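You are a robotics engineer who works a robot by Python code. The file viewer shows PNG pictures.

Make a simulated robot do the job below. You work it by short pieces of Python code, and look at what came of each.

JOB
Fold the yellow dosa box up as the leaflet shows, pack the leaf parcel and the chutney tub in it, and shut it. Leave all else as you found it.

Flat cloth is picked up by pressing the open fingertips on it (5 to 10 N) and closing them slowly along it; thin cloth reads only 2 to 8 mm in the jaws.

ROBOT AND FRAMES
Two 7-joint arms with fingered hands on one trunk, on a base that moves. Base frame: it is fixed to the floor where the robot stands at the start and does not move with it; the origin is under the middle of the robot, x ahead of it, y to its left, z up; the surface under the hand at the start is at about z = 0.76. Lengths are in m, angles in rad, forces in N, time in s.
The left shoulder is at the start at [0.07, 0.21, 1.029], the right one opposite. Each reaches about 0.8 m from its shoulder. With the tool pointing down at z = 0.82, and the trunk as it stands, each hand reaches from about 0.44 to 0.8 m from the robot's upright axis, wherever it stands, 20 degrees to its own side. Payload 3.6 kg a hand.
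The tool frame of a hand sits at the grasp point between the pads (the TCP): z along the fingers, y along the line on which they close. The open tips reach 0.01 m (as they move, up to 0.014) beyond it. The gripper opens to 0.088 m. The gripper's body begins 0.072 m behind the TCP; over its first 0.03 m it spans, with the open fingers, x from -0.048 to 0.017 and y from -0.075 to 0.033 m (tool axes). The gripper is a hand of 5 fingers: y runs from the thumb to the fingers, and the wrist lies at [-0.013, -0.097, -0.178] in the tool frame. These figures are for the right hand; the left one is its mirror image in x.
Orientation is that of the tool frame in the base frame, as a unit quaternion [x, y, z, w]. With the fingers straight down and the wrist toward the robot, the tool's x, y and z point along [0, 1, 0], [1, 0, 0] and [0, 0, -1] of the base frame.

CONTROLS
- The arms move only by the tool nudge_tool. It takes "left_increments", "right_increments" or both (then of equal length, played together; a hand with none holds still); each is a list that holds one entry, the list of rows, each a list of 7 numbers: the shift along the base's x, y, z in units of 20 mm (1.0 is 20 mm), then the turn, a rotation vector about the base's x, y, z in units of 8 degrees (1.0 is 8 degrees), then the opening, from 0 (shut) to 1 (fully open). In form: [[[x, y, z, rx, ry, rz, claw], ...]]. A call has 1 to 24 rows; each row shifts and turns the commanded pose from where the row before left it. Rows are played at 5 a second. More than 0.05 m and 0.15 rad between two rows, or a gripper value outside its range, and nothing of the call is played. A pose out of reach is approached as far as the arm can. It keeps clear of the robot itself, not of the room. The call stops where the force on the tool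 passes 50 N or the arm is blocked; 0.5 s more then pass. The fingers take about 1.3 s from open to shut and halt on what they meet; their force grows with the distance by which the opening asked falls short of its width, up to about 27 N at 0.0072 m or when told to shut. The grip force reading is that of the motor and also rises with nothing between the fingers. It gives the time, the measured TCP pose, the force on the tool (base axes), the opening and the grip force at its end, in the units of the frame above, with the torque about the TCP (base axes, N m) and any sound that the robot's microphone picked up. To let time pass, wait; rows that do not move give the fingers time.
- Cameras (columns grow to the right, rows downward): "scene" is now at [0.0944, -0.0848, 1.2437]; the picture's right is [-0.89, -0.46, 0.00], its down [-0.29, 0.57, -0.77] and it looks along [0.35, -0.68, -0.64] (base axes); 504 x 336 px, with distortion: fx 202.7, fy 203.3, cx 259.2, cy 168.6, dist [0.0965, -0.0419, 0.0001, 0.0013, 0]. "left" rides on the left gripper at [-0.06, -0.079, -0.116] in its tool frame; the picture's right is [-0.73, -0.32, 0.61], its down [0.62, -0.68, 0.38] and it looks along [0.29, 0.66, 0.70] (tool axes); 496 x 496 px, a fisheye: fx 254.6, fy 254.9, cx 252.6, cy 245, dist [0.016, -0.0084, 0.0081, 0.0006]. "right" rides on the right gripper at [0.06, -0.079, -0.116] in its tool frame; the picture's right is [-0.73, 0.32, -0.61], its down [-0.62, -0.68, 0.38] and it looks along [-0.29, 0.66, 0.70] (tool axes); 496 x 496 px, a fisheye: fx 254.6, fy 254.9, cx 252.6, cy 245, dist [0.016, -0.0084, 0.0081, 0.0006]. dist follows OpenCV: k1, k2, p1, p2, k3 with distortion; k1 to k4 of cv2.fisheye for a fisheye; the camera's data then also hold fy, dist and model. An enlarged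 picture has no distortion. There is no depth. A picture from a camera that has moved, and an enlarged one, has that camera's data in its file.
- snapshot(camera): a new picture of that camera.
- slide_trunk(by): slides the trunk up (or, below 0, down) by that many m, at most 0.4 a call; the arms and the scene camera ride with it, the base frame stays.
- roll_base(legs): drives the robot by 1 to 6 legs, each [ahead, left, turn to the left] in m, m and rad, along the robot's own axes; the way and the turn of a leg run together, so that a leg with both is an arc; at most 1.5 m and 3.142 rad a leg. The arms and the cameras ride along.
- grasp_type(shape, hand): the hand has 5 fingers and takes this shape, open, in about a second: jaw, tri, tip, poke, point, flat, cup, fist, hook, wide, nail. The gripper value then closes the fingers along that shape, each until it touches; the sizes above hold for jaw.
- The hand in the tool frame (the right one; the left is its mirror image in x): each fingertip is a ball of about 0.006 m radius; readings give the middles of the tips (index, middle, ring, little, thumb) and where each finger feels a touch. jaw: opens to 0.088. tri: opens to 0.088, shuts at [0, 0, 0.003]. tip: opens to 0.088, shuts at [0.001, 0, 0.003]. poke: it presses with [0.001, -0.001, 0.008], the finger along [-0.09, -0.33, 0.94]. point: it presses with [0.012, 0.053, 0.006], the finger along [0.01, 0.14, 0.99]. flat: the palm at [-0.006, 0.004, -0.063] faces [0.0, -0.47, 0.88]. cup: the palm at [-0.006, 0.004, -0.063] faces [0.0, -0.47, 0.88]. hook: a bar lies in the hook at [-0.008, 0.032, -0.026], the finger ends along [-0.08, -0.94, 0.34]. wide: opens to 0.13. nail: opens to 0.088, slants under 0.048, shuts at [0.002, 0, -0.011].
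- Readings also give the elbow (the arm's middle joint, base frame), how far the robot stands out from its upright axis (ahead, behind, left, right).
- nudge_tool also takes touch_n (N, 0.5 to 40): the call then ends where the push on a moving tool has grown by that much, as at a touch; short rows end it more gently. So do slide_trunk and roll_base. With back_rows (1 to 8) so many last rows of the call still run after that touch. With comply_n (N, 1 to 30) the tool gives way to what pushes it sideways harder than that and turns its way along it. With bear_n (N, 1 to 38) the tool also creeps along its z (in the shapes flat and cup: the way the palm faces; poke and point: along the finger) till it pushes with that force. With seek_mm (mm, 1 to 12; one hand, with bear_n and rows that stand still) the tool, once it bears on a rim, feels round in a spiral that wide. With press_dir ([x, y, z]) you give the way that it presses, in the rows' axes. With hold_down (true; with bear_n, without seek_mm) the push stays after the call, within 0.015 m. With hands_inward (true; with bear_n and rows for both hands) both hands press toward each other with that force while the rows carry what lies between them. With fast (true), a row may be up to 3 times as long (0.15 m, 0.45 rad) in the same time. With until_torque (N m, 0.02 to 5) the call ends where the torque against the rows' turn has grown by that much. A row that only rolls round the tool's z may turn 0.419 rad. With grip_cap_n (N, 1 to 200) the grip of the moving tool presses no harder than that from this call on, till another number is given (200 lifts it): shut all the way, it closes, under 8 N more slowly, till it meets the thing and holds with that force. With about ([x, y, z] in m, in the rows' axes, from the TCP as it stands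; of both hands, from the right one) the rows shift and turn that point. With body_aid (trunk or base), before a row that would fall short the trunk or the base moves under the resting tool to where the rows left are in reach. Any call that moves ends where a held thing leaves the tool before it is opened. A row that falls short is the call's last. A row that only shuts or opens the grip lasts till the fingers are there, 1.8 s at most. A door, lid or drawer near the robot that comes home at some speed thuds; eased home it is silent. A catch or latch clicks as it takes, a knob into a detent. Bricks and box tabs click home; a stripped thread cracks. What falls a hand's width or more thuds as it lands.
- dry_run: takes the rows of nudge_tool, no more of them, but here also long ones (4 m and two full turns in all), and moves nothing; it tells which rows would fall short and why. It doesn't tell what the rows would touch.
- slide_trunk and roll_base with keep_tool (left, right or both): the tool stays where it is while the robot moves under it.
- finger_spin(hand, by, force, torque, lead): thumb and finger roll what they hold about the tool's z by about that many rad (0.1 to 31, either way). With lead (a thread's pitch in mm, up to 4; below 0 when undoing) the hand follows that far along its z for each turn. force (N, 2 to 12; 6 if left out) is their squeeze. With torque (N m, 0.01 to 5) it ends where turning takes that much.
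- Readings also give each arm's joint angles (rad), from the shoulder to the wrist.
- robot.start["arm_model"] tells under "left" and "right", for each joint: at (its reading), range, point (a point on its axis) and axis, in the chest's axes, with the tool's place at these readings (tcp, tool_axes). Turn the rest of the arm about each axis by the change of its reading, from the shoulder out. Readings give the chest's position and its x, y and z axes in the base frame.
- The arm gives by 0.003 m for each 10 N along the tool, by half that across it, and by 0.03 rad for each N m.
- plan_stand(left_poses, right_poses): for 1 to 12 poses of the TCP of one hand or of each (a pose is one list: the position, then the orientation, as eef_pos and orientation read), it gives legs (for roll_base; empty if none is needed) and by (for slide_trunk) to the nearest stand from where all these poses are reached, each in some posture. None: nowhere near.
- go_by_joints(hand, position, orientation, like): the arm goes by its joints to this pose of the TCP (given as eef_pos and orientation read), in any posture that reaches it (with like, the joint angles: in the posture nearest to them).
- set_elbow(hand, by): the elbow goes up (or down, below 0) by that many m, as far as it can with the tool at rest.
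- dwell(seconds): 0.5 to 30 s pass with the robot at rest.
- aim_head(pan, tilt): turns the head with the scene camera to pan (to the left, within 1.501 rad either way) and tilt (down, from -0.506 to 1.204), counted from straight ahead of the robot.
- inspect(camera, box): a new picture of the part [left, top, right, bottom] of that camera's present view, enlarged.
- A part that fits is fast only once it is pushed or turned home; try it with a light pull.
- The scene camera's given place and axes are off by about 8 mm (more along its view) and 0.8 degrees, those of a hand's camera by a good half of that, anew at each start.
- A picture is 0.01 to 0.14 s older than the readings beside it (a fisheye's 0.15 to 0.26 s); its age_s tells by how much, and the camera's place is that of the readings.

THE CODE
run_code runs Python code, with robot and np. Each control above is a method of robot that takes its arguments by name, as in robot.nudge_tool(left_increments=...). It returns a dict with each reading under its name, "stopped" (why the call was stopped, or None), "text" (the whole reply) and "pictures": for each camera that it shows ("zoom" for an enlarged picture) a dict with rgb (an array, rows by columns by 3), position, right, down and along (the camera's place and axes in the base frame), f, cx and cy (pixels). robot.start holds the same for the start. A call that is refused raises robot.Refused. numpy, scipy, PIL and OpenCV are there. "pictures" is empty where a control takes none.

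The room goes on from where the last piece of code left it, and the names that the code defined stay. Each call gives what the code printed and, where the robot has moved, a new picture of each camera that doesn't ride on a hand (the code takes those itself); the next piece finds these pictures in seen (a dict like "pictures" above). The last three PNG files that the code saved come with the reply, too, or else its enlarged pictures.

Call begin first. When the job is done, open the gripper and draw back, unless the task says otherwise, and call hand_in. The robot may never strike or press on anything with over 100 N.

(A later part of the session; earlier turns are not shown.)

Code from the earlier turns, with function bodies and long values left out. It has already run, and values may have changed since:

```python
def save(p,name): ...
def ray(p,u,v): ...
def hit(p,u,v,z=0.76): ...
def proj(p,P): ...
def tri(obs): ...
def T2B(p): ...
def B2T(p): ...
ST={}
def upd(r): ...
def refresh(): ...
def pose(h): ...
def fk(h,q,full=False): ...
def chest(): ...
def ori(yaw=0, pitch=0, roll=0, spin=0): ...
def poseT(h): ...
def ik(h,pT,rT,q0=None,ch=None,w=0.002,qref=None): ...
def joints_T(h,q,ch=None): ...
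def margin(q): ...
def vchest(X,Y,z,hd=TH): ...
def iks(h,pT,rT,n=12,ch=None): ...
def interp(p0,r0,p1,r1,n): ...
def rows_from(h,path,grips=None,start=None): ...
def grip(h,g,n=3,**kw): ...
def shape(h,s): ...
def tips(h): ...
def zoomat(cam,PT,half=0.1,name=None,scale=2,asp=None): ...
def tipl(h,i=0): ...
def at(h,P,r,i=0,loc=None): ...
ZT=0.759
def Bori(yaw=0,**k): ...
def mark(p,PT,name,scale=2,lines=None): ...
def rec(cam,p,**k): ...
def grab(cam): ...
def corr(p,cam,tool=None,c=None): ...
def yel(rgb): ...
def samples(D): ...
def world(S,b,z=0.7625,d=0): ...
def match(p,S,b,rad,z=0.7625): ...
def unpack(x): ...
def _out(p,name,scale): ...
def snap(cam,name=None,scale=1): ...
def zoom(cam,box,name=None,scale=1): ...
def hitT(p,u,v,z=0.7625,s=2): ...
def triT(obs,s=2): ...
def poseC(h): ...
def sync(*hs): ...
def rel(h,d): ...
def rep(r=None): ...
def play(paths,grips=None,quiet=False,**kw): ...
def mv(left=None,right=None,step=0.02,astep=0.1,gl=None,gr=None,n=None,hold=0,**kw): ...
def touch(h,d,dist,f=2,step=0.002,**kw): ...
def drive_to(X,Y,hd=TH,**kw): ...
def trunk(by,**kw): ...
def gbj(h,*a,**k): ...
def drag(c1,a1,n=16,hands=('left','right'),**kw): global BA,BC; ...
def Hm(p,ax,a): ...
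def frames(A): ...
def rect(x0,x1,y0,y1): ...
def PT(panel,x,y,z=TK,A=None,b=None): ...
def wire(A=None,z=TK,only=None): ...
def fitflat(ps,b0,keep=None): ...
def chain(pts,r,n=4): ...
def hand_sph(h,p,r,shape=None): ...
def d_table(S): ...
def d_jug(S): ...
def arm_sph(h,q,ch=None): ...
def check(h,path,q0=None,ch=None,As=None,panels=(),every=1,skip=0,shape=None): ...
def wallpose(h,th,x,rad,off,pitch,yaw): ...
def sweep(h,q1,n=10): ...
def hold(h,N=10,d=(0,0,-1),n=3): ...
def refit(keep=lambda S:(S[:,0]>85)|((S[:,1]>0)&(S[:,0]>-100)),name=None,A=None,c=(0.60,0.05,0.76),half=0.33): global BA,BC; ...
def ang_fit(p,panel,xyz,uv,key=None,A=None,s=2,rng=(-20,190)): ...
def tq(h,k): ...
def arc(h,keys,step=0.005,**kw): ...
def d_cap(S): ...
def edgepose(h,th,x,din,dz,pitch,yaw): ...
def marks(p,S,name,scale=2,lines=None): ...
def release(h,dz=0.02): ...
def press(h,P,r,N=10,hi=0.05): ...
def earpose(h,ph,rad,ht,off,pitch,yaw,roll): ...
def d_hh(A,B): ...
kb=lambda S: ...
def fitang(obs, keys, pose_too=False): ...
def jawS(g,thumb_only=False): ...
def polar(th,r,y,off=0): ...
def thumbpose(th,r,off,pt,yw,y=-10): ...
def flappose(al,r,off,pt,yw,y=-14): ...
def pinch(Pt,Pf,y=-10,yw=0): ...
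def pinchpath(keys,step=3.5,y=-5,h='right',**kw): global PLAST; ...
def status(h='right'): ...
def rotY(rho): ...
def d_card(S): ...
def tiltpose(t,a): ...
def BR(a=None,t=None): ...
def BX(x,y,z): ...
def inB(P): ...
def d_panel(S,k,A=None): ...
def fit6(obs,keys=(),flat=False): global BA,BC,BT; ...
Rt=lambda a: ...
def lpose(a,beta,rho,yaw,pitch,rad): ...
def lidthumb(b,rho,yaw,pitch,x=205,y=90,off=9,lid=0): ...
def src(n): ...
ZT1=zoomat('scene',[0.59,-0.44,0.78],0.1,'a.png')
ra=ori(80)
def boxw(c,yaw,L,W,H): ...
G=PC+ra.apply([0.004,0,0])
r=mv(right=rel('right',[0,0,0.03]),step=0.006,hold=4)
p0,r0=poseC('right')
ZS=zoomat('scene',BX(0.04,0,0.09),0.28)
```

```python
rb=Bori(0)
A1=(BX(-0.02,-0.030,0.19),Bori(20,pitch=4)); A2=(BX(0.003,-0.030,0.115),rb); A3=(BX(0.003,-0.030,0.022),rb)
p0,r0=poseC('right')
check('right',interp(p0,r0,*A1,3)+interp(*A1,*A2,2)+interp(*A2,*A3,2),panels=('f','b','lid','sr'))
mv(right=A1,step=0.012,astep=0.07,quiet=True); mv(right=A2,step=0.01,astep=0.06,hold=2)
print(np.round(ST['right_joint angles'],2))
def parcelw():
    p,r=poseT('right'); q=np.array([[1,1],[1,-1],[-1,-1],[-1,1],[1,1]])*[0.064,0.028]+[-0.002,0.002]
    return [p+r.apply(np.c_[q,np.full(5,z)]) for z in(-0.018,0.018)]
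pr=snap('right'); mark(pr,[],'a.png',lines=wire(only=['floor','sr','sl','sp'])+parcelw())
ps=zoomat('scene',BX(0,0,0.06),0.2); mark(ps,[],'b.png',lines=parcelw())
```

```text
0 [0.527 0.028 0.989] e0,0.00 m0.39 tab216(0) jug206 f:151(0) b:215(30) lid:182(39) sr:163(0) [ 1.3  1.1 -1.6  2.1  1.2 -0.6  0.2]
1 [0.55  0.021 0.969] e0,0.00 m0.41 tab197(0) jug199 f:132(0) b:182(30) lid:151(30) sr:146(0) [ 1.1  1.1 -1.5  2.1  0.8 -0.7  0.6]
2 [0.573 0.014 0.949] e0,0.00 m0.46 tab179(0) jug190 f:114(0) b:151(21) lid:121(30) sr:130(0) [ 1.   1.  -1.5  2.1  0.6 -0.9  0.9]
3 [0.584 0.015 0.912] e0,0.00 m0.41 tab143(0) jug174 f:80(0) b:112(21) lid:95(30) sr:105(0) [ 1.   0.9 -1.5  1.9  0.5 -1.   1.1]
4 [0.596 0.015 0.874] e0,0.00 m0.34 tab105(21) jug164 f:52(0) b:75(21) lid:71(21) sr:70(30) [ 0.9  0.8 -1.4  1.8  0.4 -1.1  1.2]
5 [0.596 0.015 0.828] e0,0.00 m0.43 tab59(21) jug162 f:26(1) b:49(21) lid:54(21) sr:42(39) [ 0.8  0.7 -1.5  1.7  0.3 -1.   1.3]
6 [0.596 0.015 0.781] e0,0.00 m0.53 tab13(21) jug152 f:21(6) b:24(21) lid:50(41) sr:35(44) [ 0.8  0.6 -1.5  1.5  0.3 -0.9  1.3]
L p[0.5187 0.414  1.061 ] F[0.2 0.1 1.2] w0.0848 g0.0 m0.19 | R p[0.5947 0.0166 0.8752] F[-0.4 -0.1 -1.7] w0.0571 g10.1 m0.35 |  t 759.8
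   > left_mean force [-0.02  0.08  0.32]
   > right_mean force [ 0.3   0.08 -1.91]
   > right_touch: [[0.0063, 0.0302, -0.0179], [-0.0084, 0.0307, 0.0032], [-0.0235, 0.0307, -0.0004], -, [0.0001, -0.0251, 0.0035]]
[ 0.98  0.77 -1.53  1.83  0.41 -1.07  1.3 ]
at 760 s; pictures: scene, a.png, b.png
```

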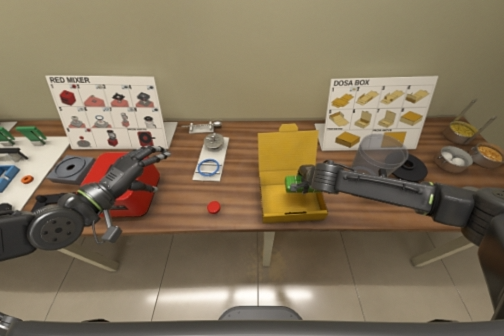

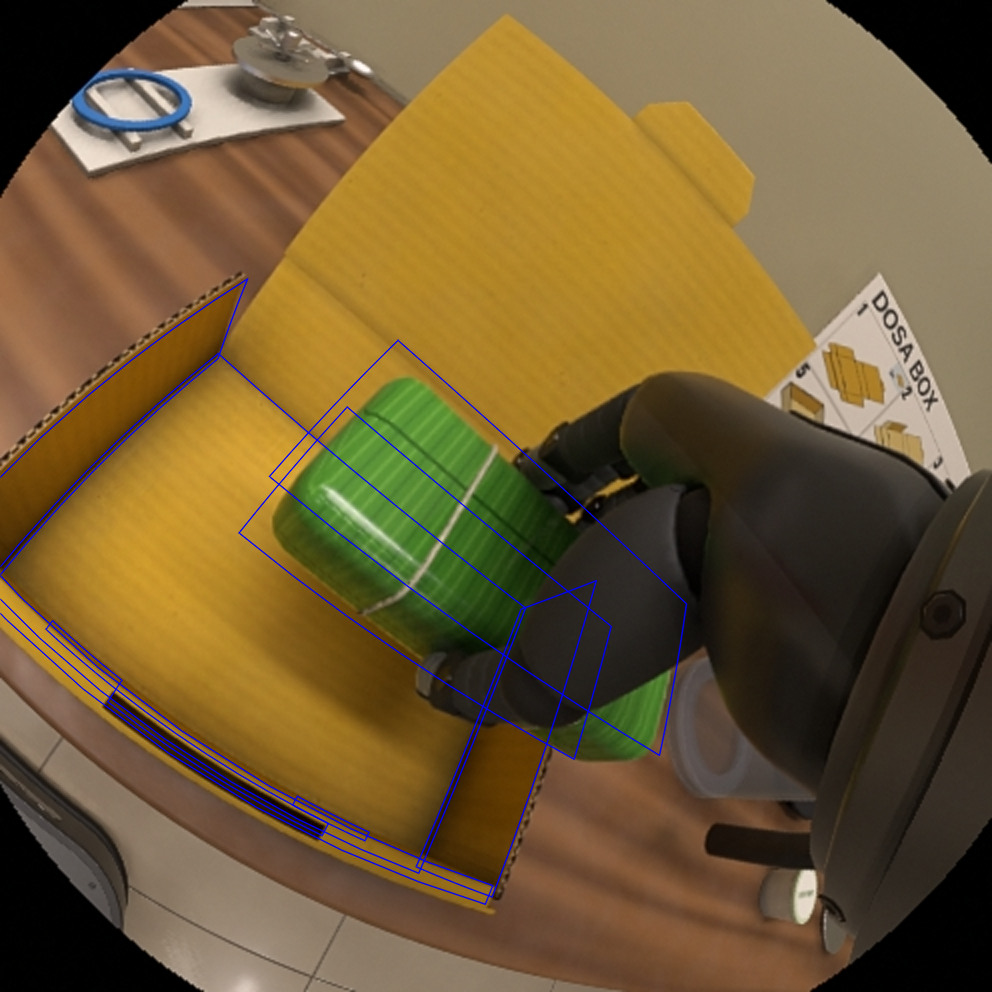

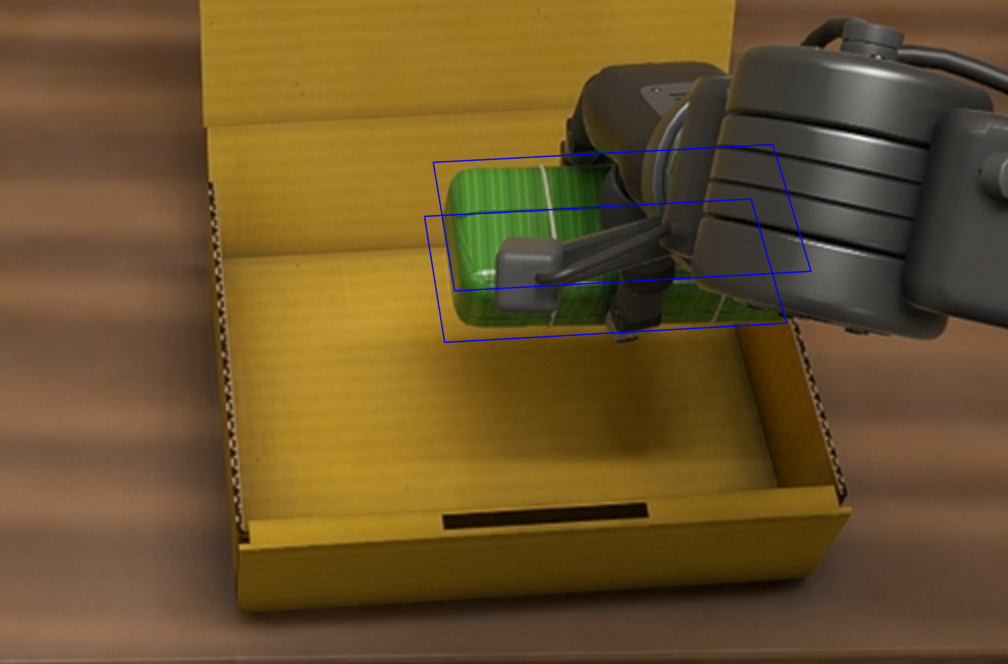

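```python
mv(right=(BX(0.003,-0.027,0.088),rb),step=0.008,quiet=True)
mv(right=(BX(0.003,-0.027,0.030),rb),step=0.004,touch_n=2.5,hold=2)
print(inB(poseT('right')[0]))
pr=snap('right','a.png',2)
```

```text
L p[0.5188 0.4143 1.0609] F[-0.4 -0.7  0.1] w0.0848 g0.1 m0.19 | R p[0.5945 0.0184 0.7884] F[ 0.   0.7 -1.2] w0.0571 g10.1 m0.51 |  t 764.7
   > left_mean force [ 0.59 -0.23  0.23]
   > right_mean force [-0.07  0.19 -2.18]
   > right_touch: [[0.006, 0.0309, -0.0178], [-0.0092, 0.0311, 0.0028], [-0.0232, 0.0315, -0.0004], -, [0.0, -0.0245, 0.0039]]
[  2.1424 -26.7712  29.4   ]
at 765 s; pictures: scene, a.png
```

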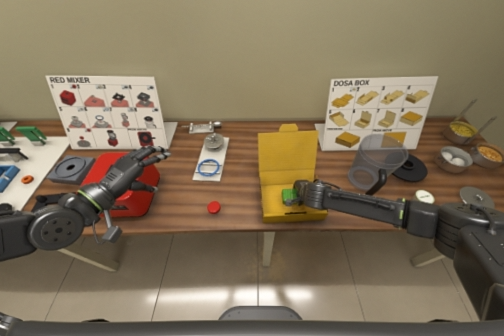

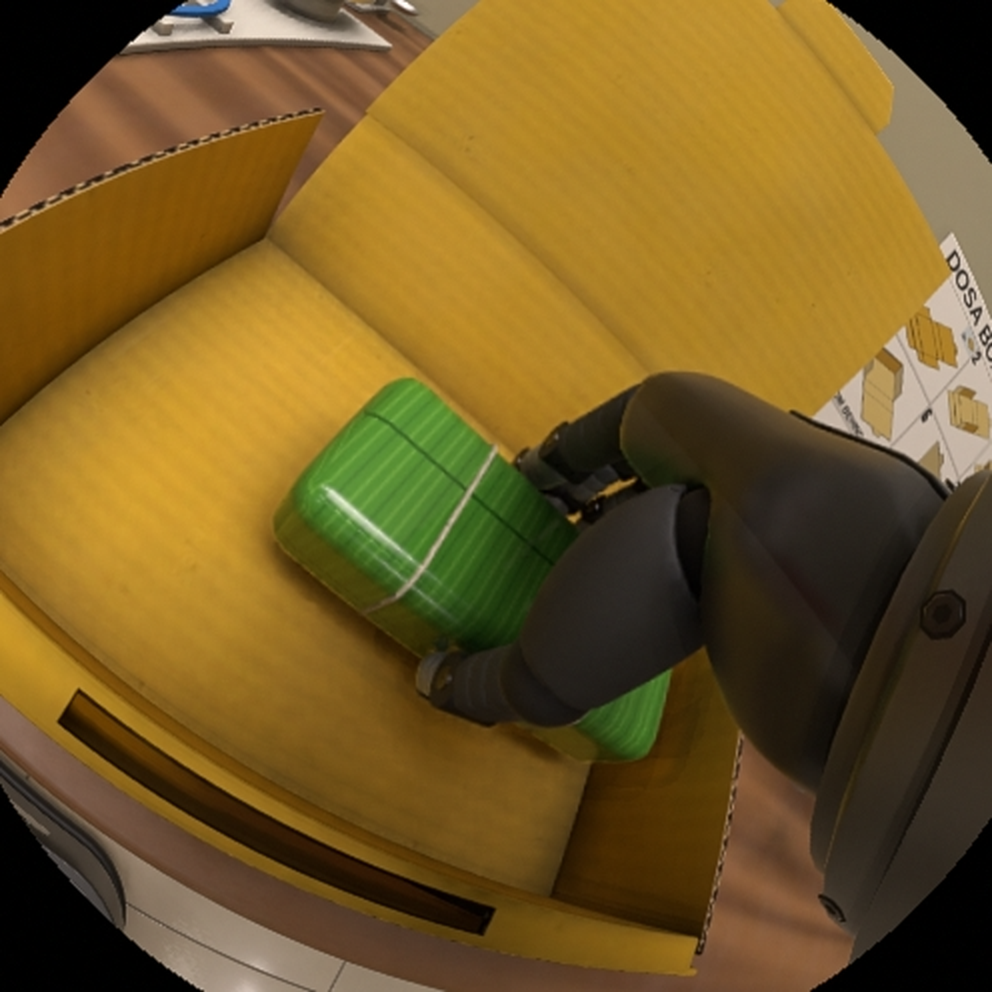

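```python
r=touch('right',[0,0,-1],0.013,f=2.5,step=0.001,hold=2)
print(inB(poseT('right')[0]))
r=grip('right',0.92,5); rep(r)
mv(right=rel('right',[0,0,0.04]),step=0.006,quiet=True,touch_n=3)
mv(right=(BX(0.0,-0.027,0.125),rb),step=0.012,hold=1)
pr=snap('right','a.png',2)
```

```text
L p[0.5188 0.4144 1.0608] F[0.4 0.1 1.1] w0.0848 g0.1 m0.19 | R p[0.5946 0.0195 0.7826] F[ 0.2  0.3 -0.6] w0.0571 g10.2 m0.53 |  t 767.4
   > right_touch: [[0.0063, 0.031, -0.0185], [-0.0098, 0.0312, 0.0036], [-0.0235, 0.0314, -0.0008], -, [0.0002, -0.0235, 0.0027]]
   > stopped in row 11 (right hand): the force on the tool changed by as much as was asked; the commanded pose now lies on the row's line, as far along as the tool got
[  2.2215 -25.6426  23.6   ]
L p[0.5187 0.4143 1.0609] F[-0.2 -0.6  0.1] w0.0848 g0.1 m0.19 | R p[0.5945 0.0189 0.7821] F[0.9 0.1 0.3] w0.0794 g0.1 m0.53 |  t 769.5
   > left_mean force [ 0.1   0.17 -0.03]
   > right_mean force [ 0.19  0.37 -0.22]
L p[0.5187 0.4142 1.0609] F[-0.6  0.7  0.4] w0.0848 g0.0 m0.19 | R p[0.5915 0.0168 0.8824] F[ 0.8  0.3 -0.1] w0.0794 g0.1 m0.32 |  t 773.3
at 773 s; pictures: scene, a.png
```

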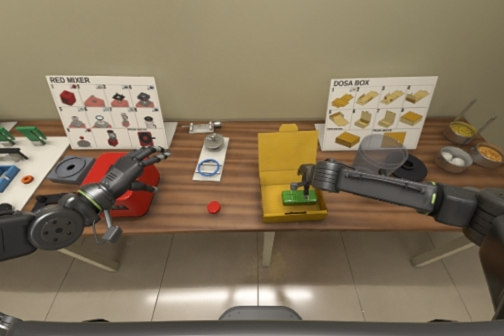

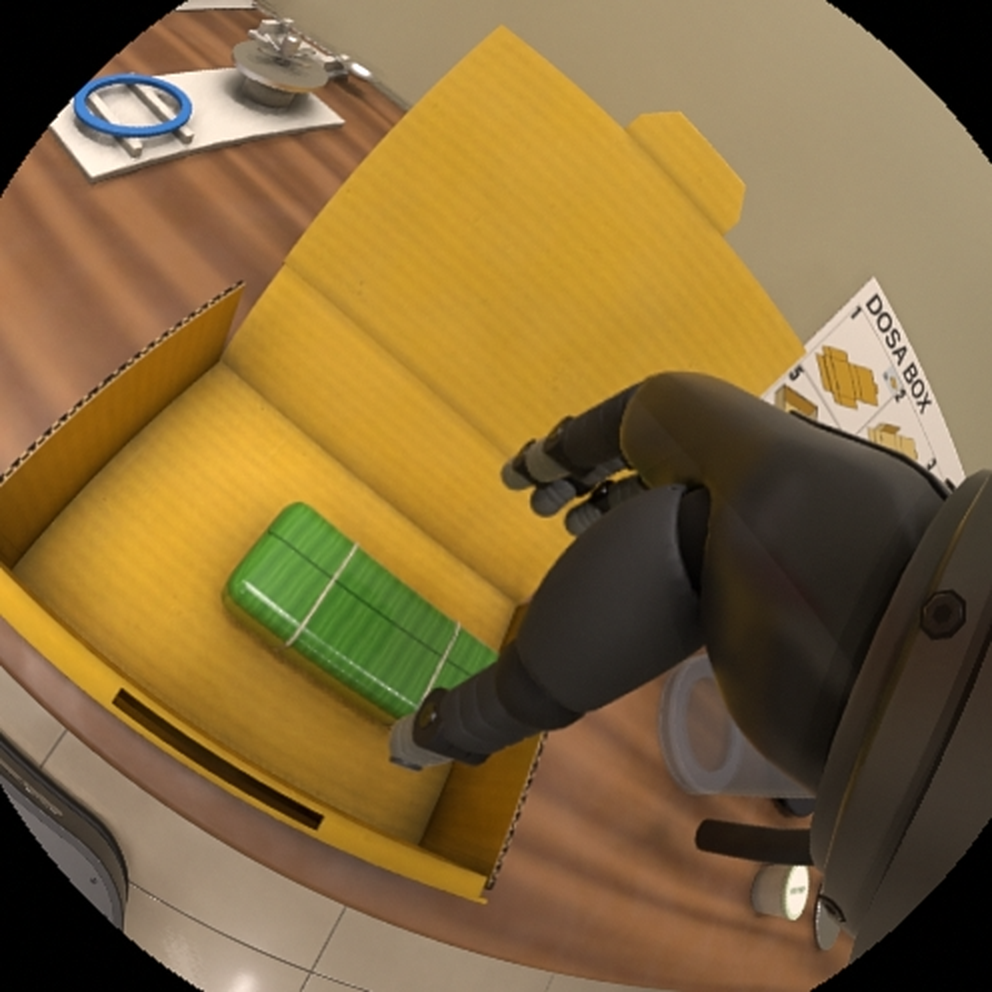

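```python
p0,r0=poseC('right')
C=(np.array([0.50,-0.02,1.01]),ori(15,pitch=18))
check('right',interp(p0,r0,*C,3),panels=('f','lid'))
mv(right=C,step=0.02,quiet=True)
drive_to(0.07,-0.25)
rep()
ZT2=zoomat('scene',[0.59,-0.44,0.78],0.13,'a.png')
ZT3=zoomat('right',[0.59,-0.44,0.78],0.1,'b.png')
```

```text
0 [0.562 0.005 0.926] e0,0.00 m0.33 tab154(0) jug165 f:89(0) lid:125(21) [ 1.   0.9 -1.5  2.1  0.3 -1.1  1.3]
1 [ 0.531 -0.007  0.968] e0,0.00 m0.20 tab191(0) jug167 f:128(0) lid:173(30) [ 1.   1.1 -1.5  2.3  0.2 -1.1  1.3]
2 [ 0.5  -0.02  1.01] e0,0.00 m0.02 tab229(0) jug186 f:172(0) lid:221(30) [ 0.9  1.3 -1.5  2.5  0.1 -1.   1.3]
base [ 0.0683 -0.2552] -0.766 None
L p[ 0.5006 -0.0063  1.0618] F[-0.2  0.4  0. ] w0.0848 g0.0 m0.19 | R p[ 0.4861 -0.4403  1.0103] F[-0.4  0.1 -0.4] w0.0794 g0.1 m0.02 |  t 778.9
at 779 s; pictures: scene, a.png, b.png
```

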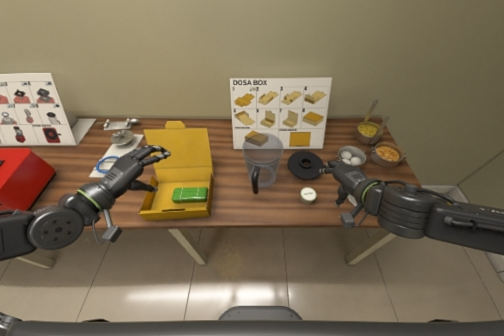

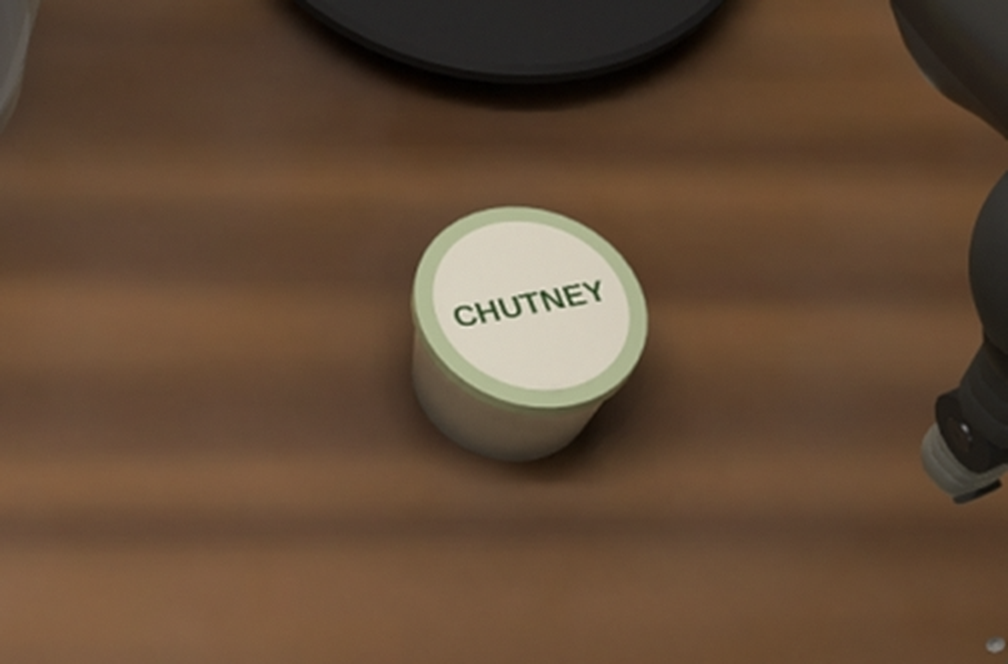

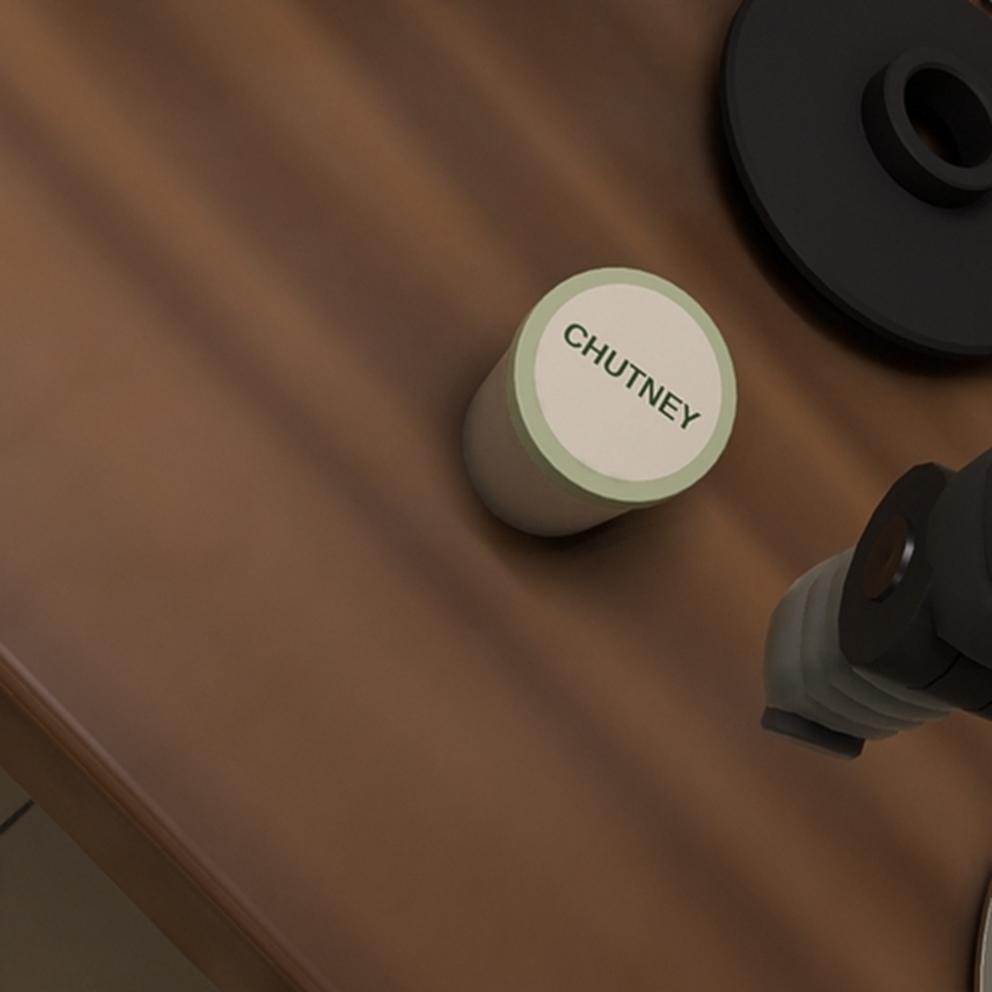

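```python
c,e=triT([(ZT1,480,291),(ZT2,531,305),(ZT3,627,381)]); print(c,e)
print(triT([(ZT1,480,291),(ZT2,531,305)]))
print([np.round(np.linalg.norm(hitT(ZT2,*uv,z=c[2])-c),4) for uv in((414,292),(648,320),(515,207),(548,407))])
TC=np.array([c[0],c[1],ZT])
def cylw(c,r0=0.023,r1=0.0285,H=0.042):
    t=np.linspace(0,2*np.pi,25); return [c+np.c_[r*np.cos(t),r*np.sin(t),np.full(25,z)] for r,z in((r0,0),(r1,H))]
rt=ori(0)
G=TC+rt.apply([0.002,-0.002,0])
p0,r0=poseC('right')
check('right',interp(p0,r0,G+[0,0,0.11],rt,3)+[(G+[0,0,0.022],rt)])
```

```text
[ 0.5888 -0.4414  0.7966] [0.0003 0.0004 0.0004]
(array([ 0.5889, -0.4411,  0.7964]), array([0.0003, 0.0003]))
[np.float64(0.0289), np.float64(0.0282), np.float64(0.0281), np.float64(0.0287)]
0 [ 0.52  -0.44   0.963] e0,0.00 m0.22 tab186(0) jug119  [ 0.9  1.1 -1.5  2.3  0.2 -1.   1.3]
1 [ 0.553 -0.44   0.916] e0,0.00 m0.38 tab144(0) jug97  [ 0.9  1.  -1.5  2.1  0.3 -1.   1.3]
2 [ 0.587 -0.439  0.869] e0,0.00 m0.39 tab100(21) jug85  [ 1.   0.8 -1.5  1.8  0.4 -1.   1.3]
3 [ 0.587 -0.439  0.781] e0,0.00 m0.57 tab13(21) jug85  [ 0.8  0.7 -1.5  1.5  0.3 -0.8  1.4]
at 779 s; pictures: none, as the robot has not moved
```

```python
shape('right','tri')
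mv(right=(G+[0,0,0.075],rt),step=0.015,hold=2)
print(ST['right_fingertips'])
pr=snap('right'); mark(pr,[],'a.png',lines=cylw(TC,H=0.0376))
mv(right=(G+[0,0,0.024],rt),step=0.005,hold=2,touch_n=3)
print(poseT('right')[0]-TC)
```

```text
L p[ 0.5012 -0.0045  1.0624] F[ 0.2  0.1 -0.1] w0.0848 g0.0 m0.19 | R p[ 0.5854 -0.4395  0.8333] F[-0.9 -1.   0.5] w0.0801 g0.1 m0.46 |  t 783.3
   > left_mean force [ 0.27 -0.13  0.25]
   > right_mean force [ 0.87 -0.08 -0.69]
[[0.0077, 0.048, 0.0025], [-0.0071, 0.0505, 0.0034], [-0.0215, -0.0058, -0.0457], [-0.03, -0.0072, -0.0522], [0.0007, -0.0507, 0.001]]
L p[ 0.5012 -0.0045  1.0624] F[-0.1  0.4 -0.4] w0.0848 g0.0 m0.19 | R p[ 0.5861 -0.4395  0.7831] F[ 0.3 -0.4  0.5] w0.0801 g0.2 m0.57 |  t 786.7
   > left_mean force [ 0.03  0.19 -0.16]
   > right_mean force [ 0.06  0.25 -0.49]
[-0.0027  0.0018  0.0241]
at 787 s; pictures: scene, a.png
```

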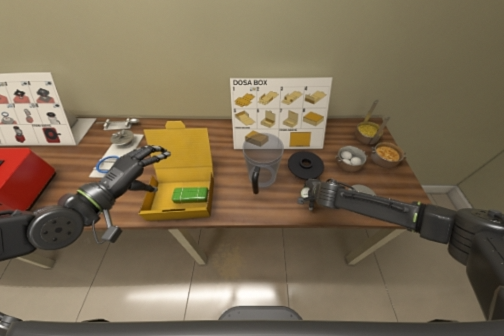

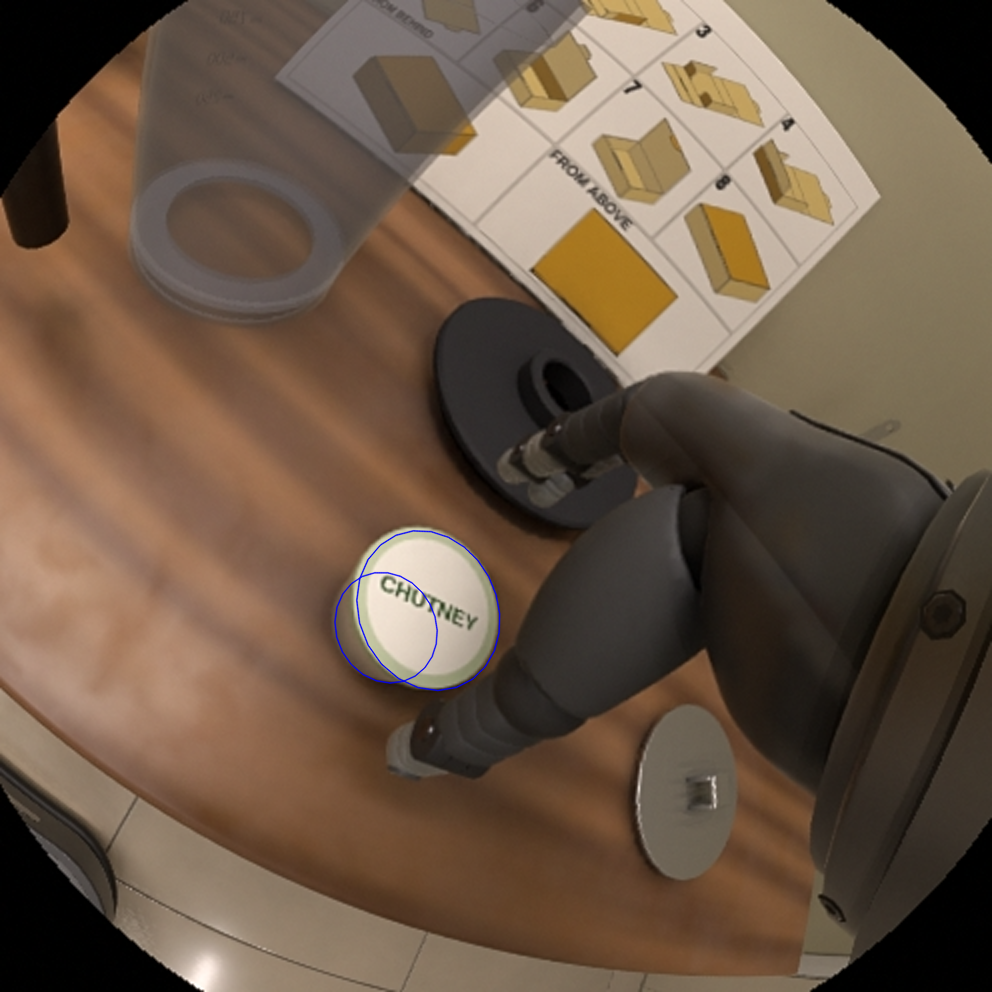

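```python
r=grip('right',0.0,4,grip_cap_n=7); rep(r)
r=mv(right=rel('right',[0,0,0.03]),step=0.006,hold=4)
print(ST['right_fingertips'])
pr=snap('right','a.png',2)
```

```text
L p[ 0.5012 -0.0045  1.0623] F[ 1.  -0.5  0.7] w0.0848 g0.1 m0.19 | R p[ 0.5862 -0.4393  0.7831] F[-0.3 -0.3 -0.3] w0.0458 g7.2 m0.57 |  t 791.4
   > left_mean force [-0.12 -0.05 -0.01]
   > right_mean force [ 0.05  0.15 -0.15]
   > right_touch: [[0.0059, 0.0263, 0.0035], [-0.0061, 0.0241, 0.0029], -, -, [0.0004, -0.0247, 0.0001]]
L p[ 0.5013 -0.0045  1.0623] F[-0.9 -1.4  1. ] w0.0848 g0.1 m0.19 | R p[ 0.5848 -0.438   0.8124] F[ 0.   0.7 -0.7] w0.0458 g7.0 m0.50 |  t 793.5
   > left_mean force [ 0.2  -0.1  -0.17]
   > right_mean force [-0.32  0.03 -0.57]
   > right_touch: [[0.0053, 0.0257, 0.0036], [-0.005, 0.0247, 0.0025], -, -, [0.0002, -0.0248, -0.0002]]
[[0.0073, 0.0301, 0.0049], [-0.0072, 0.029, 0.0032], [-0.0208, -0.006, -0.0532], [-0.0311, -0.0056, -0.0579], [0.0003, -0.0289, 0.0028]]
at 794 s; pictures: scene, a.png
```

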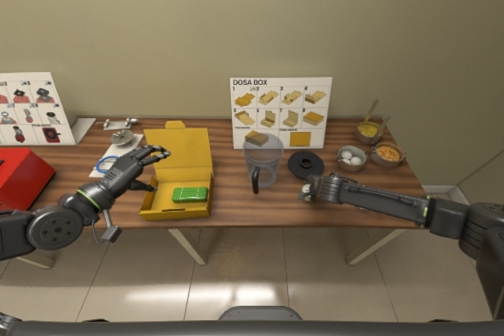

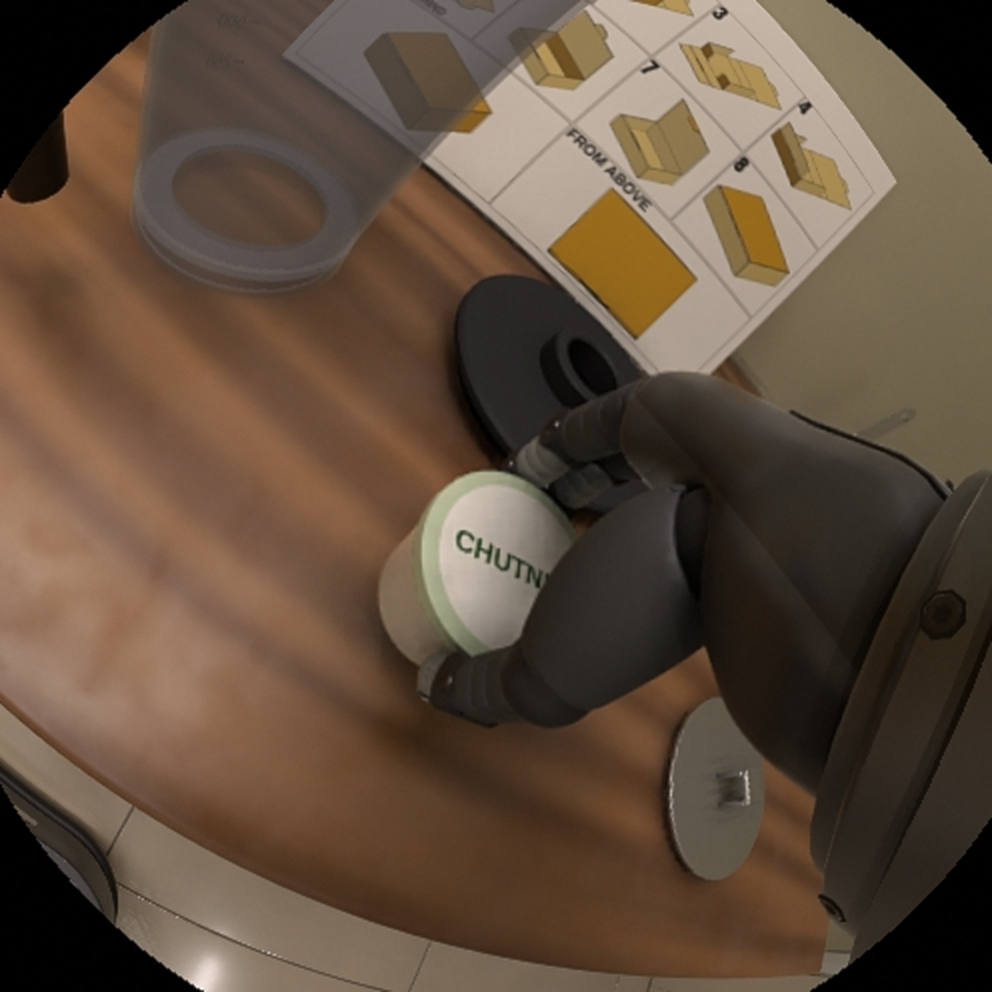

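```python
p0,r0=poseC('right')
C=(np.array([0.535,-0.45,0.975]),ori(20,pitch=4))
check('right',interp(p0,r0,*C,3),shape='jaw5')
mv(right=(np.array([0.575,-0.445,0.88]),rt),step=0.012,quiet=True)
mv(right=C,step=0.015,hold=1)
drive_to(0.0,-0.255)
drive_to(0.0,0.22)
rep()
ZS=zoomat('scene',BX(0.04,0,0.09),0.28); mark(ZS,[],'a.png',lines=wire(only=['floor','sr','sl','sp','b','lid']))
```

```text
0 [ 0.57  -0.443  0.867] e0,0.00 m0.50 tab99(21) jug99  [ 0.9  0.9 -1.5  1.9  0.4 -0.9  1.2]
1 [ 0.552 -0.446  0.921] e0,0.00 m0.48 tab153(0) jug109  [ 1.   1.  -1.5  2.   0.5 -0.9  1.1]
2 [ 0.535 -0.45   0.975] e0,0.00 m0.33 tab206(0) jug130  [ 1.1  1.2 -1.5  2.2  0.6 -0.9  1. ]
L p[ 0.5009 -0.0049  1.0625] F[ 0.5 -0.1  0.3] w0.0848 g0.1 m0.19 | R p[ 0.5332 -0.4496  0.9765] F[ 0.6 -0.2 -0.5] w0.0458 g7.2 m0.32 |  t 797.0
   > right_touch: [[0.0067, 0.026, 0.0029], [-0.0058, 0.0254, 0.0028], -, -, [-0.0001, -0.0249, -0.0005]]
base [-0.0018 -0.2562] -0.765 None
base [0.0005 0.2393] -0.777 None
L p[0.4376 0.4852 1.0624] F[0.  0.  0.7] w0.0848 g0.2 m0.19 | R p[0.4668 0.0413 0.9755] F[-0.6 -0.1 -0.7] w0.0457 g7.3 m0.32 |  t 802.0
at 802 s; pictures: scene, a.png
```

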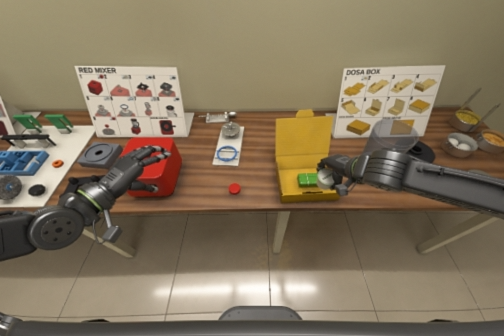

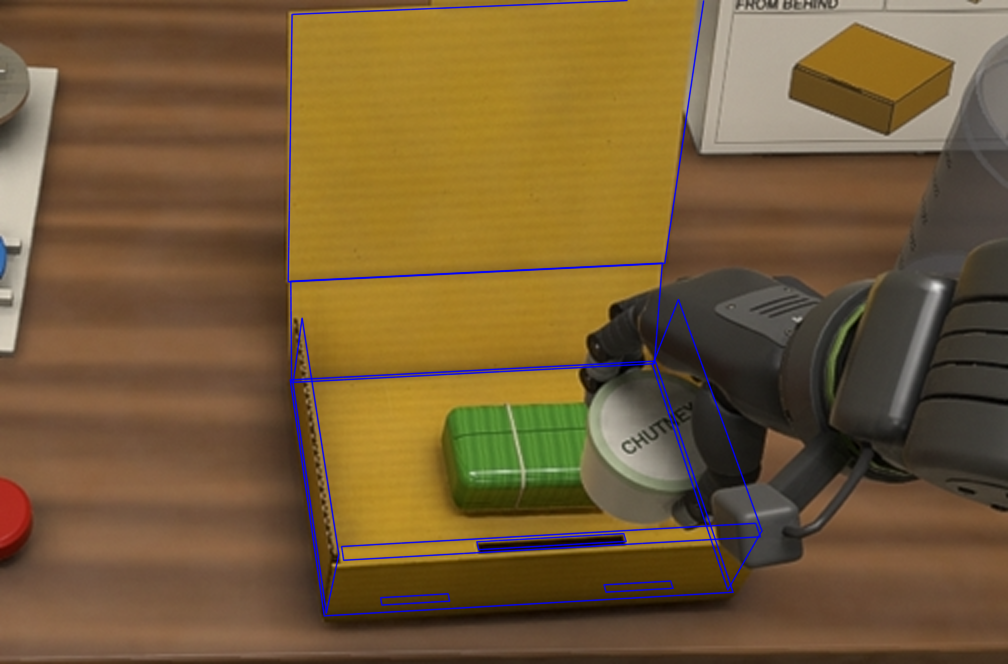

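```python
ye=inB(hitT(ZS,443,440,z=ZT+0.033)); print(ye)
drive_to(0.07,0.24)
yt=(ye[1]+109)/2000
A2=(BX(0.003,yt,0.11),rb); A3=(BX(0.003,yt,0.028),rb)
p0,r0=poseC('right')
check('right',interp(p0,r0,*A2,3)+interp(*A2,*A3,2),panels=('f','b','lid','sl'),shape='jaw')
mv(right=A2,step=0.012,astep=0.06,hold=2)
p_,r_=poseT('right'); print(inB(p_))
pr=snap('right'); mark(pr,[],'a.png',lines=wire(only=['floor','sl','sp'])+cylw(p_+[0,0,-0.024],H=0.0376)+cylw(BX(0.003,yt,0.0033),H=0.0376))
```

```text
[ 8.8252 35.3785 33.    ]
base [0.0734 0.2441] -0.766 None
0 [0.554 0.072 0.941] e0,0.00 m0.42 tab171(0) jug239 f:106(0) b:152(21) lid:132(30) sl:129(12) [ 1.   1.  -1.5  2.1  0.5 -1.   1.1]
1 [0.573 0.094 0.905] e0,0.00 m0.36 tab137(0) jug243 f:73(0) b:111(21) lid:101(30) sl:89(12) [ 1.   0.8 -1.5  1.9  0.5 -1.1  1.2]
2 [0.591 0.117 0.869] e0,0.00 m0.32 tab100(21) jug232 f:48(0) b:72(21) lid:69(21) sl:49(12) [ 0.9  0.7 -1.5  1.8  0.4 -1.1  1.3]
3 [0.591 0.117 0.828] e0,0.00 m0.41 tab60(21) jug223 f:26(0) b:49(21) lid:54(21) sl:26(12) [ 0.9  0.6 -1.5  1.6  0.3 -1.   1.3]
4 [0.591 0.117 0.787] e0,0.00 m0.50 tab19(21) jug218 f:21(6) b:27(21) lid:50(41) sl:23(17) [ 0.8  0.6 -1.5  1.5  0.3 -0.9  1.3]
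L p[0.5029 0.493  1.0619] F[-0.3  0.2  0.5] w0.0848 g0.1 m0.19 | R p[0.591  0.1185 0.8693] F[ 0.3 -0.7 -0.9] w0.0446 g7.1 m0.31 |  t 806.7
   > left_mean force [-0.21  0.42 -0.13]
   > right_mean force [ 0.54 -0.42 -1.28]
   > right_touch: [[0.0071, 0.0263, 0.0029], [-0.0058, 0.0253, 0.0029], -, -, [0.0003, -0.0248, 0.0001]]
[  3.2142  73.3842 110.3   ]
at 807 s; pictures: scene, a.png
```

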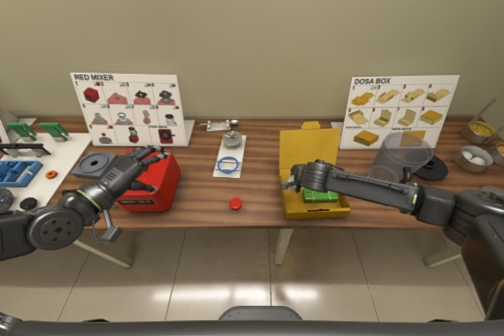

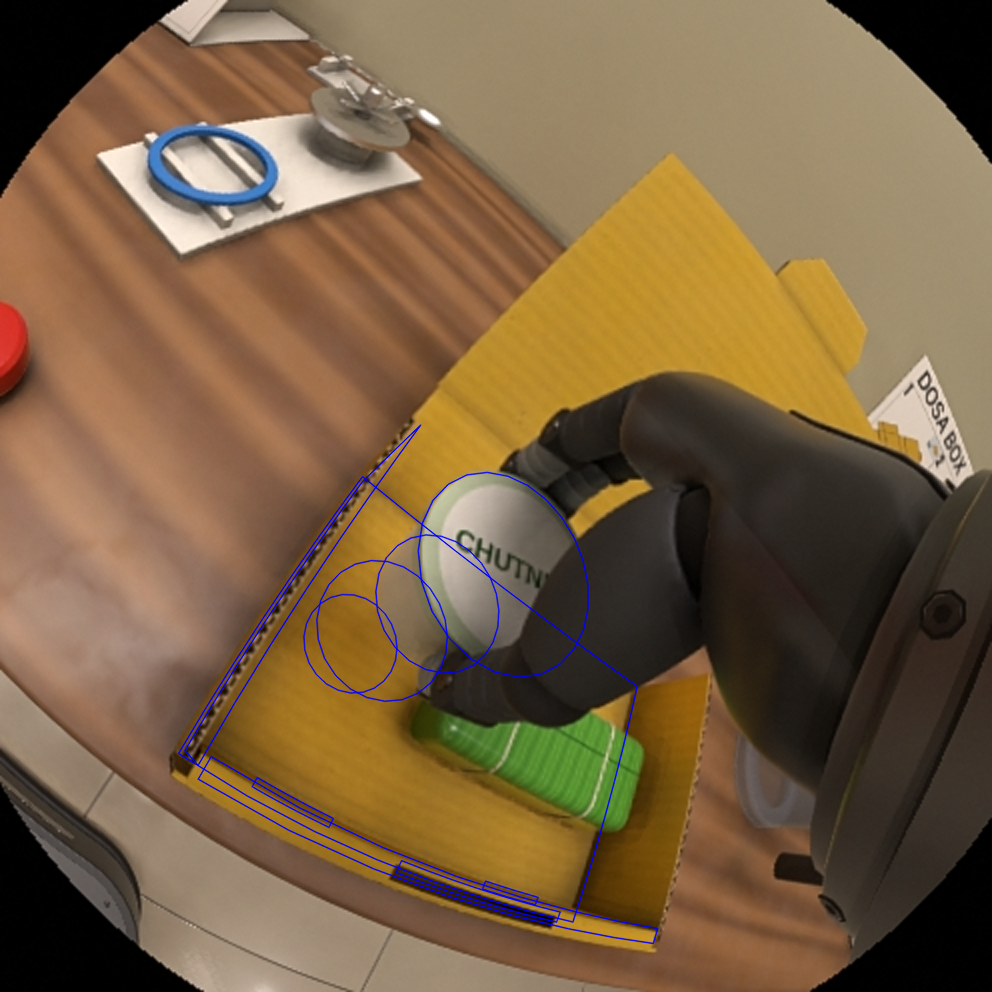

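```python
mv(right=(BX(0.003,yt,0.095),rb),step=0.008,quiet=True)
r=mv(right=(BX(0.003,yt,0.036),rb),step=0.004,touch_n=2.5,hold=2)
print(inB(poseT('right')[0]))
if not r['stopped'] and inB(poseT('right')[0])[2]<39:
    r=touch('right',[0,0,-1],0.012,f=2.5,step=0.001,hold=2)
    print(inB(poseT('right')[0]))
pr=snap('right','a.png',2)
```

```text
L p[0.5028 0.493  1.0619] F[-0.3  0.2  0. ] w0.0848 g0.0 m0.19 | R p[0.592  0.1178 0.795 ] F[ 0.7  0.8 -0.9] w0.0451 g7.3 m0.47 |  t 811.1
   > left_mean force [-0.07 -0.08 -0.44]
   > right_mean force [ 0.45  0.18 -0.37]
   > right_touch: [[0.007, 0.0261, 0.0026], [-0.0067, 0.025, 0.0026], -, -, [0.0002, -0.0246, -0.0001]]
[ 4.1522 72.6096 36.    ]
L p[0.503  0.4931 1.0618] F[ 0.3  0.4 -0.4] w0.0848 g0.1 m0.19 | R p[0.5928 0.1175 0.7857] F[ 0.7 -0.2  0.2] w0.0451 g6.8 m0.50 |  t 814.4
   > right_touch: [[0.0077, 0.0263, 0.0034], [-0.007, 0.0255, 0.0032], -, -, [-0.0001, -0.0253, 0.0003]]
   > stopped in row 14 (right hand): the force on the tool changed by as much as was asked; the commanded pose now lies on the row's line, as far along as the tool got
[ 4.9133 72.3435 26.7   ]
at 814 s; pictures: scene, a.png
```

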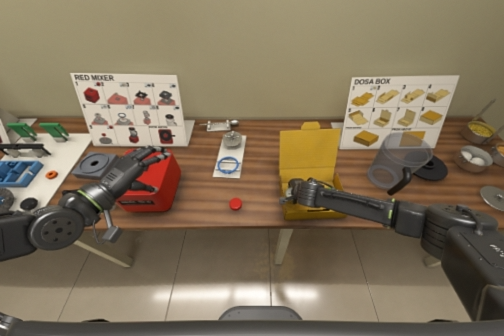

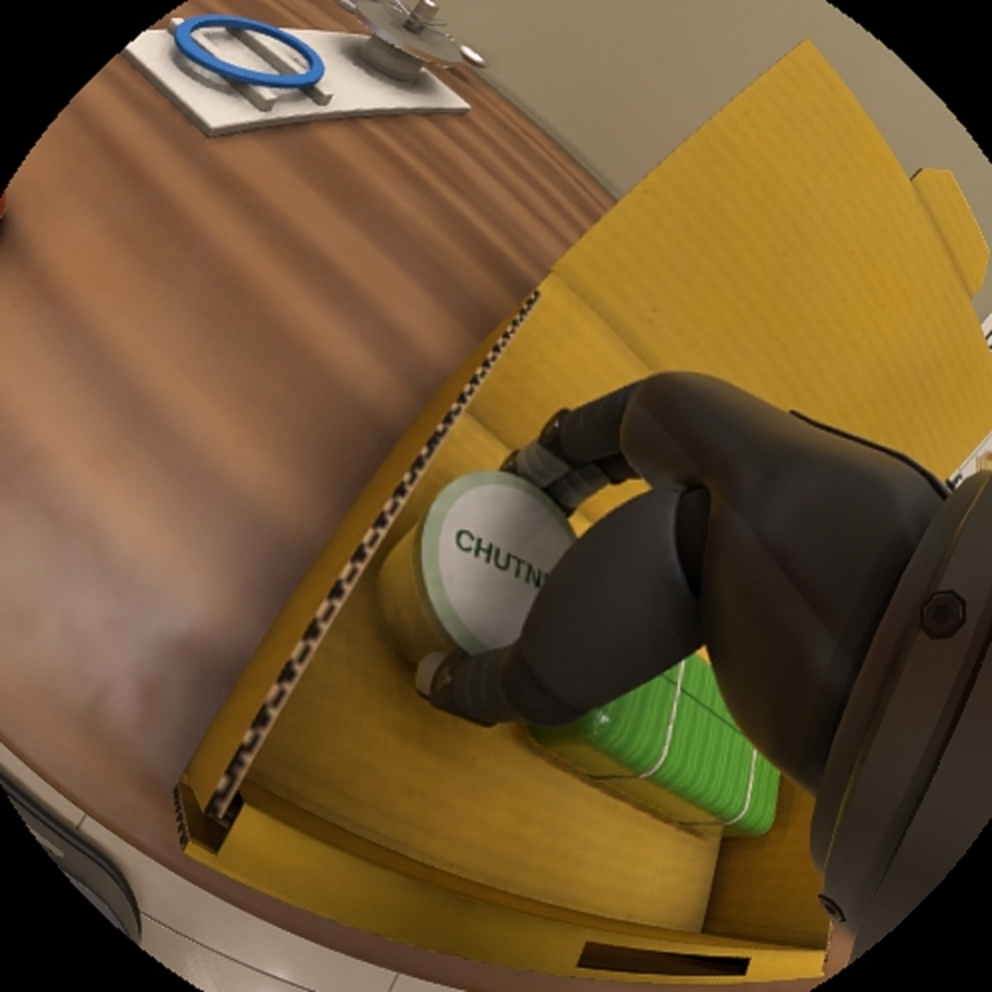

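```python
r=grip('right',0.9,5); rep(r)
mv(right=rel('right',[0,0,0.04]),step=0.006,quiet=True,touch_n=3)
mv(right=(BX(0.0,yt,0.12),rb),step=0.012,quiet=True)
pr=snap('right','b.png',2)
mv(right=(np.array([0.52,0.03,0.98]),ori(25,pitch=20)),step=0.02,quiet=True)
drive_to(0.10,0.045)
rep()
ZS=zoomat('scene',BX(0.05,0,0.10),0.29); mark(ZS,[],'a.png',lines=wire(only=['floor','sr','sl','sp','b','lid','tg']))
```

```text
L p[0.5028 0.493  1.0619] F[-0.  -0.7 -0.4] w0.0848 g0.0 m0.19 | R p[0.5926 0.1174 0.7857] F[-0.8  0.8  0.3] w0.0807 g0.0 m0.50 |  t 816.6
   > left_mean force [ 0.19  0.05 -0.15]
   > right_mean force [0.01 0.01 0.04]
base [0.0977 0.044 ] -0.773 None
L p[0.5305 0.2966 1.0614] F[-0.4  0.1 -0.9] w0.0848 g0.1 m0.19 | R p[ 0.5474 -0.1659  0.9781] F[ 0.3 -0.2 -1. ] w0.0807 g0.0 m0.24 |  t 824.4
at 824 s; pictures: scene, b.png, a.png
```

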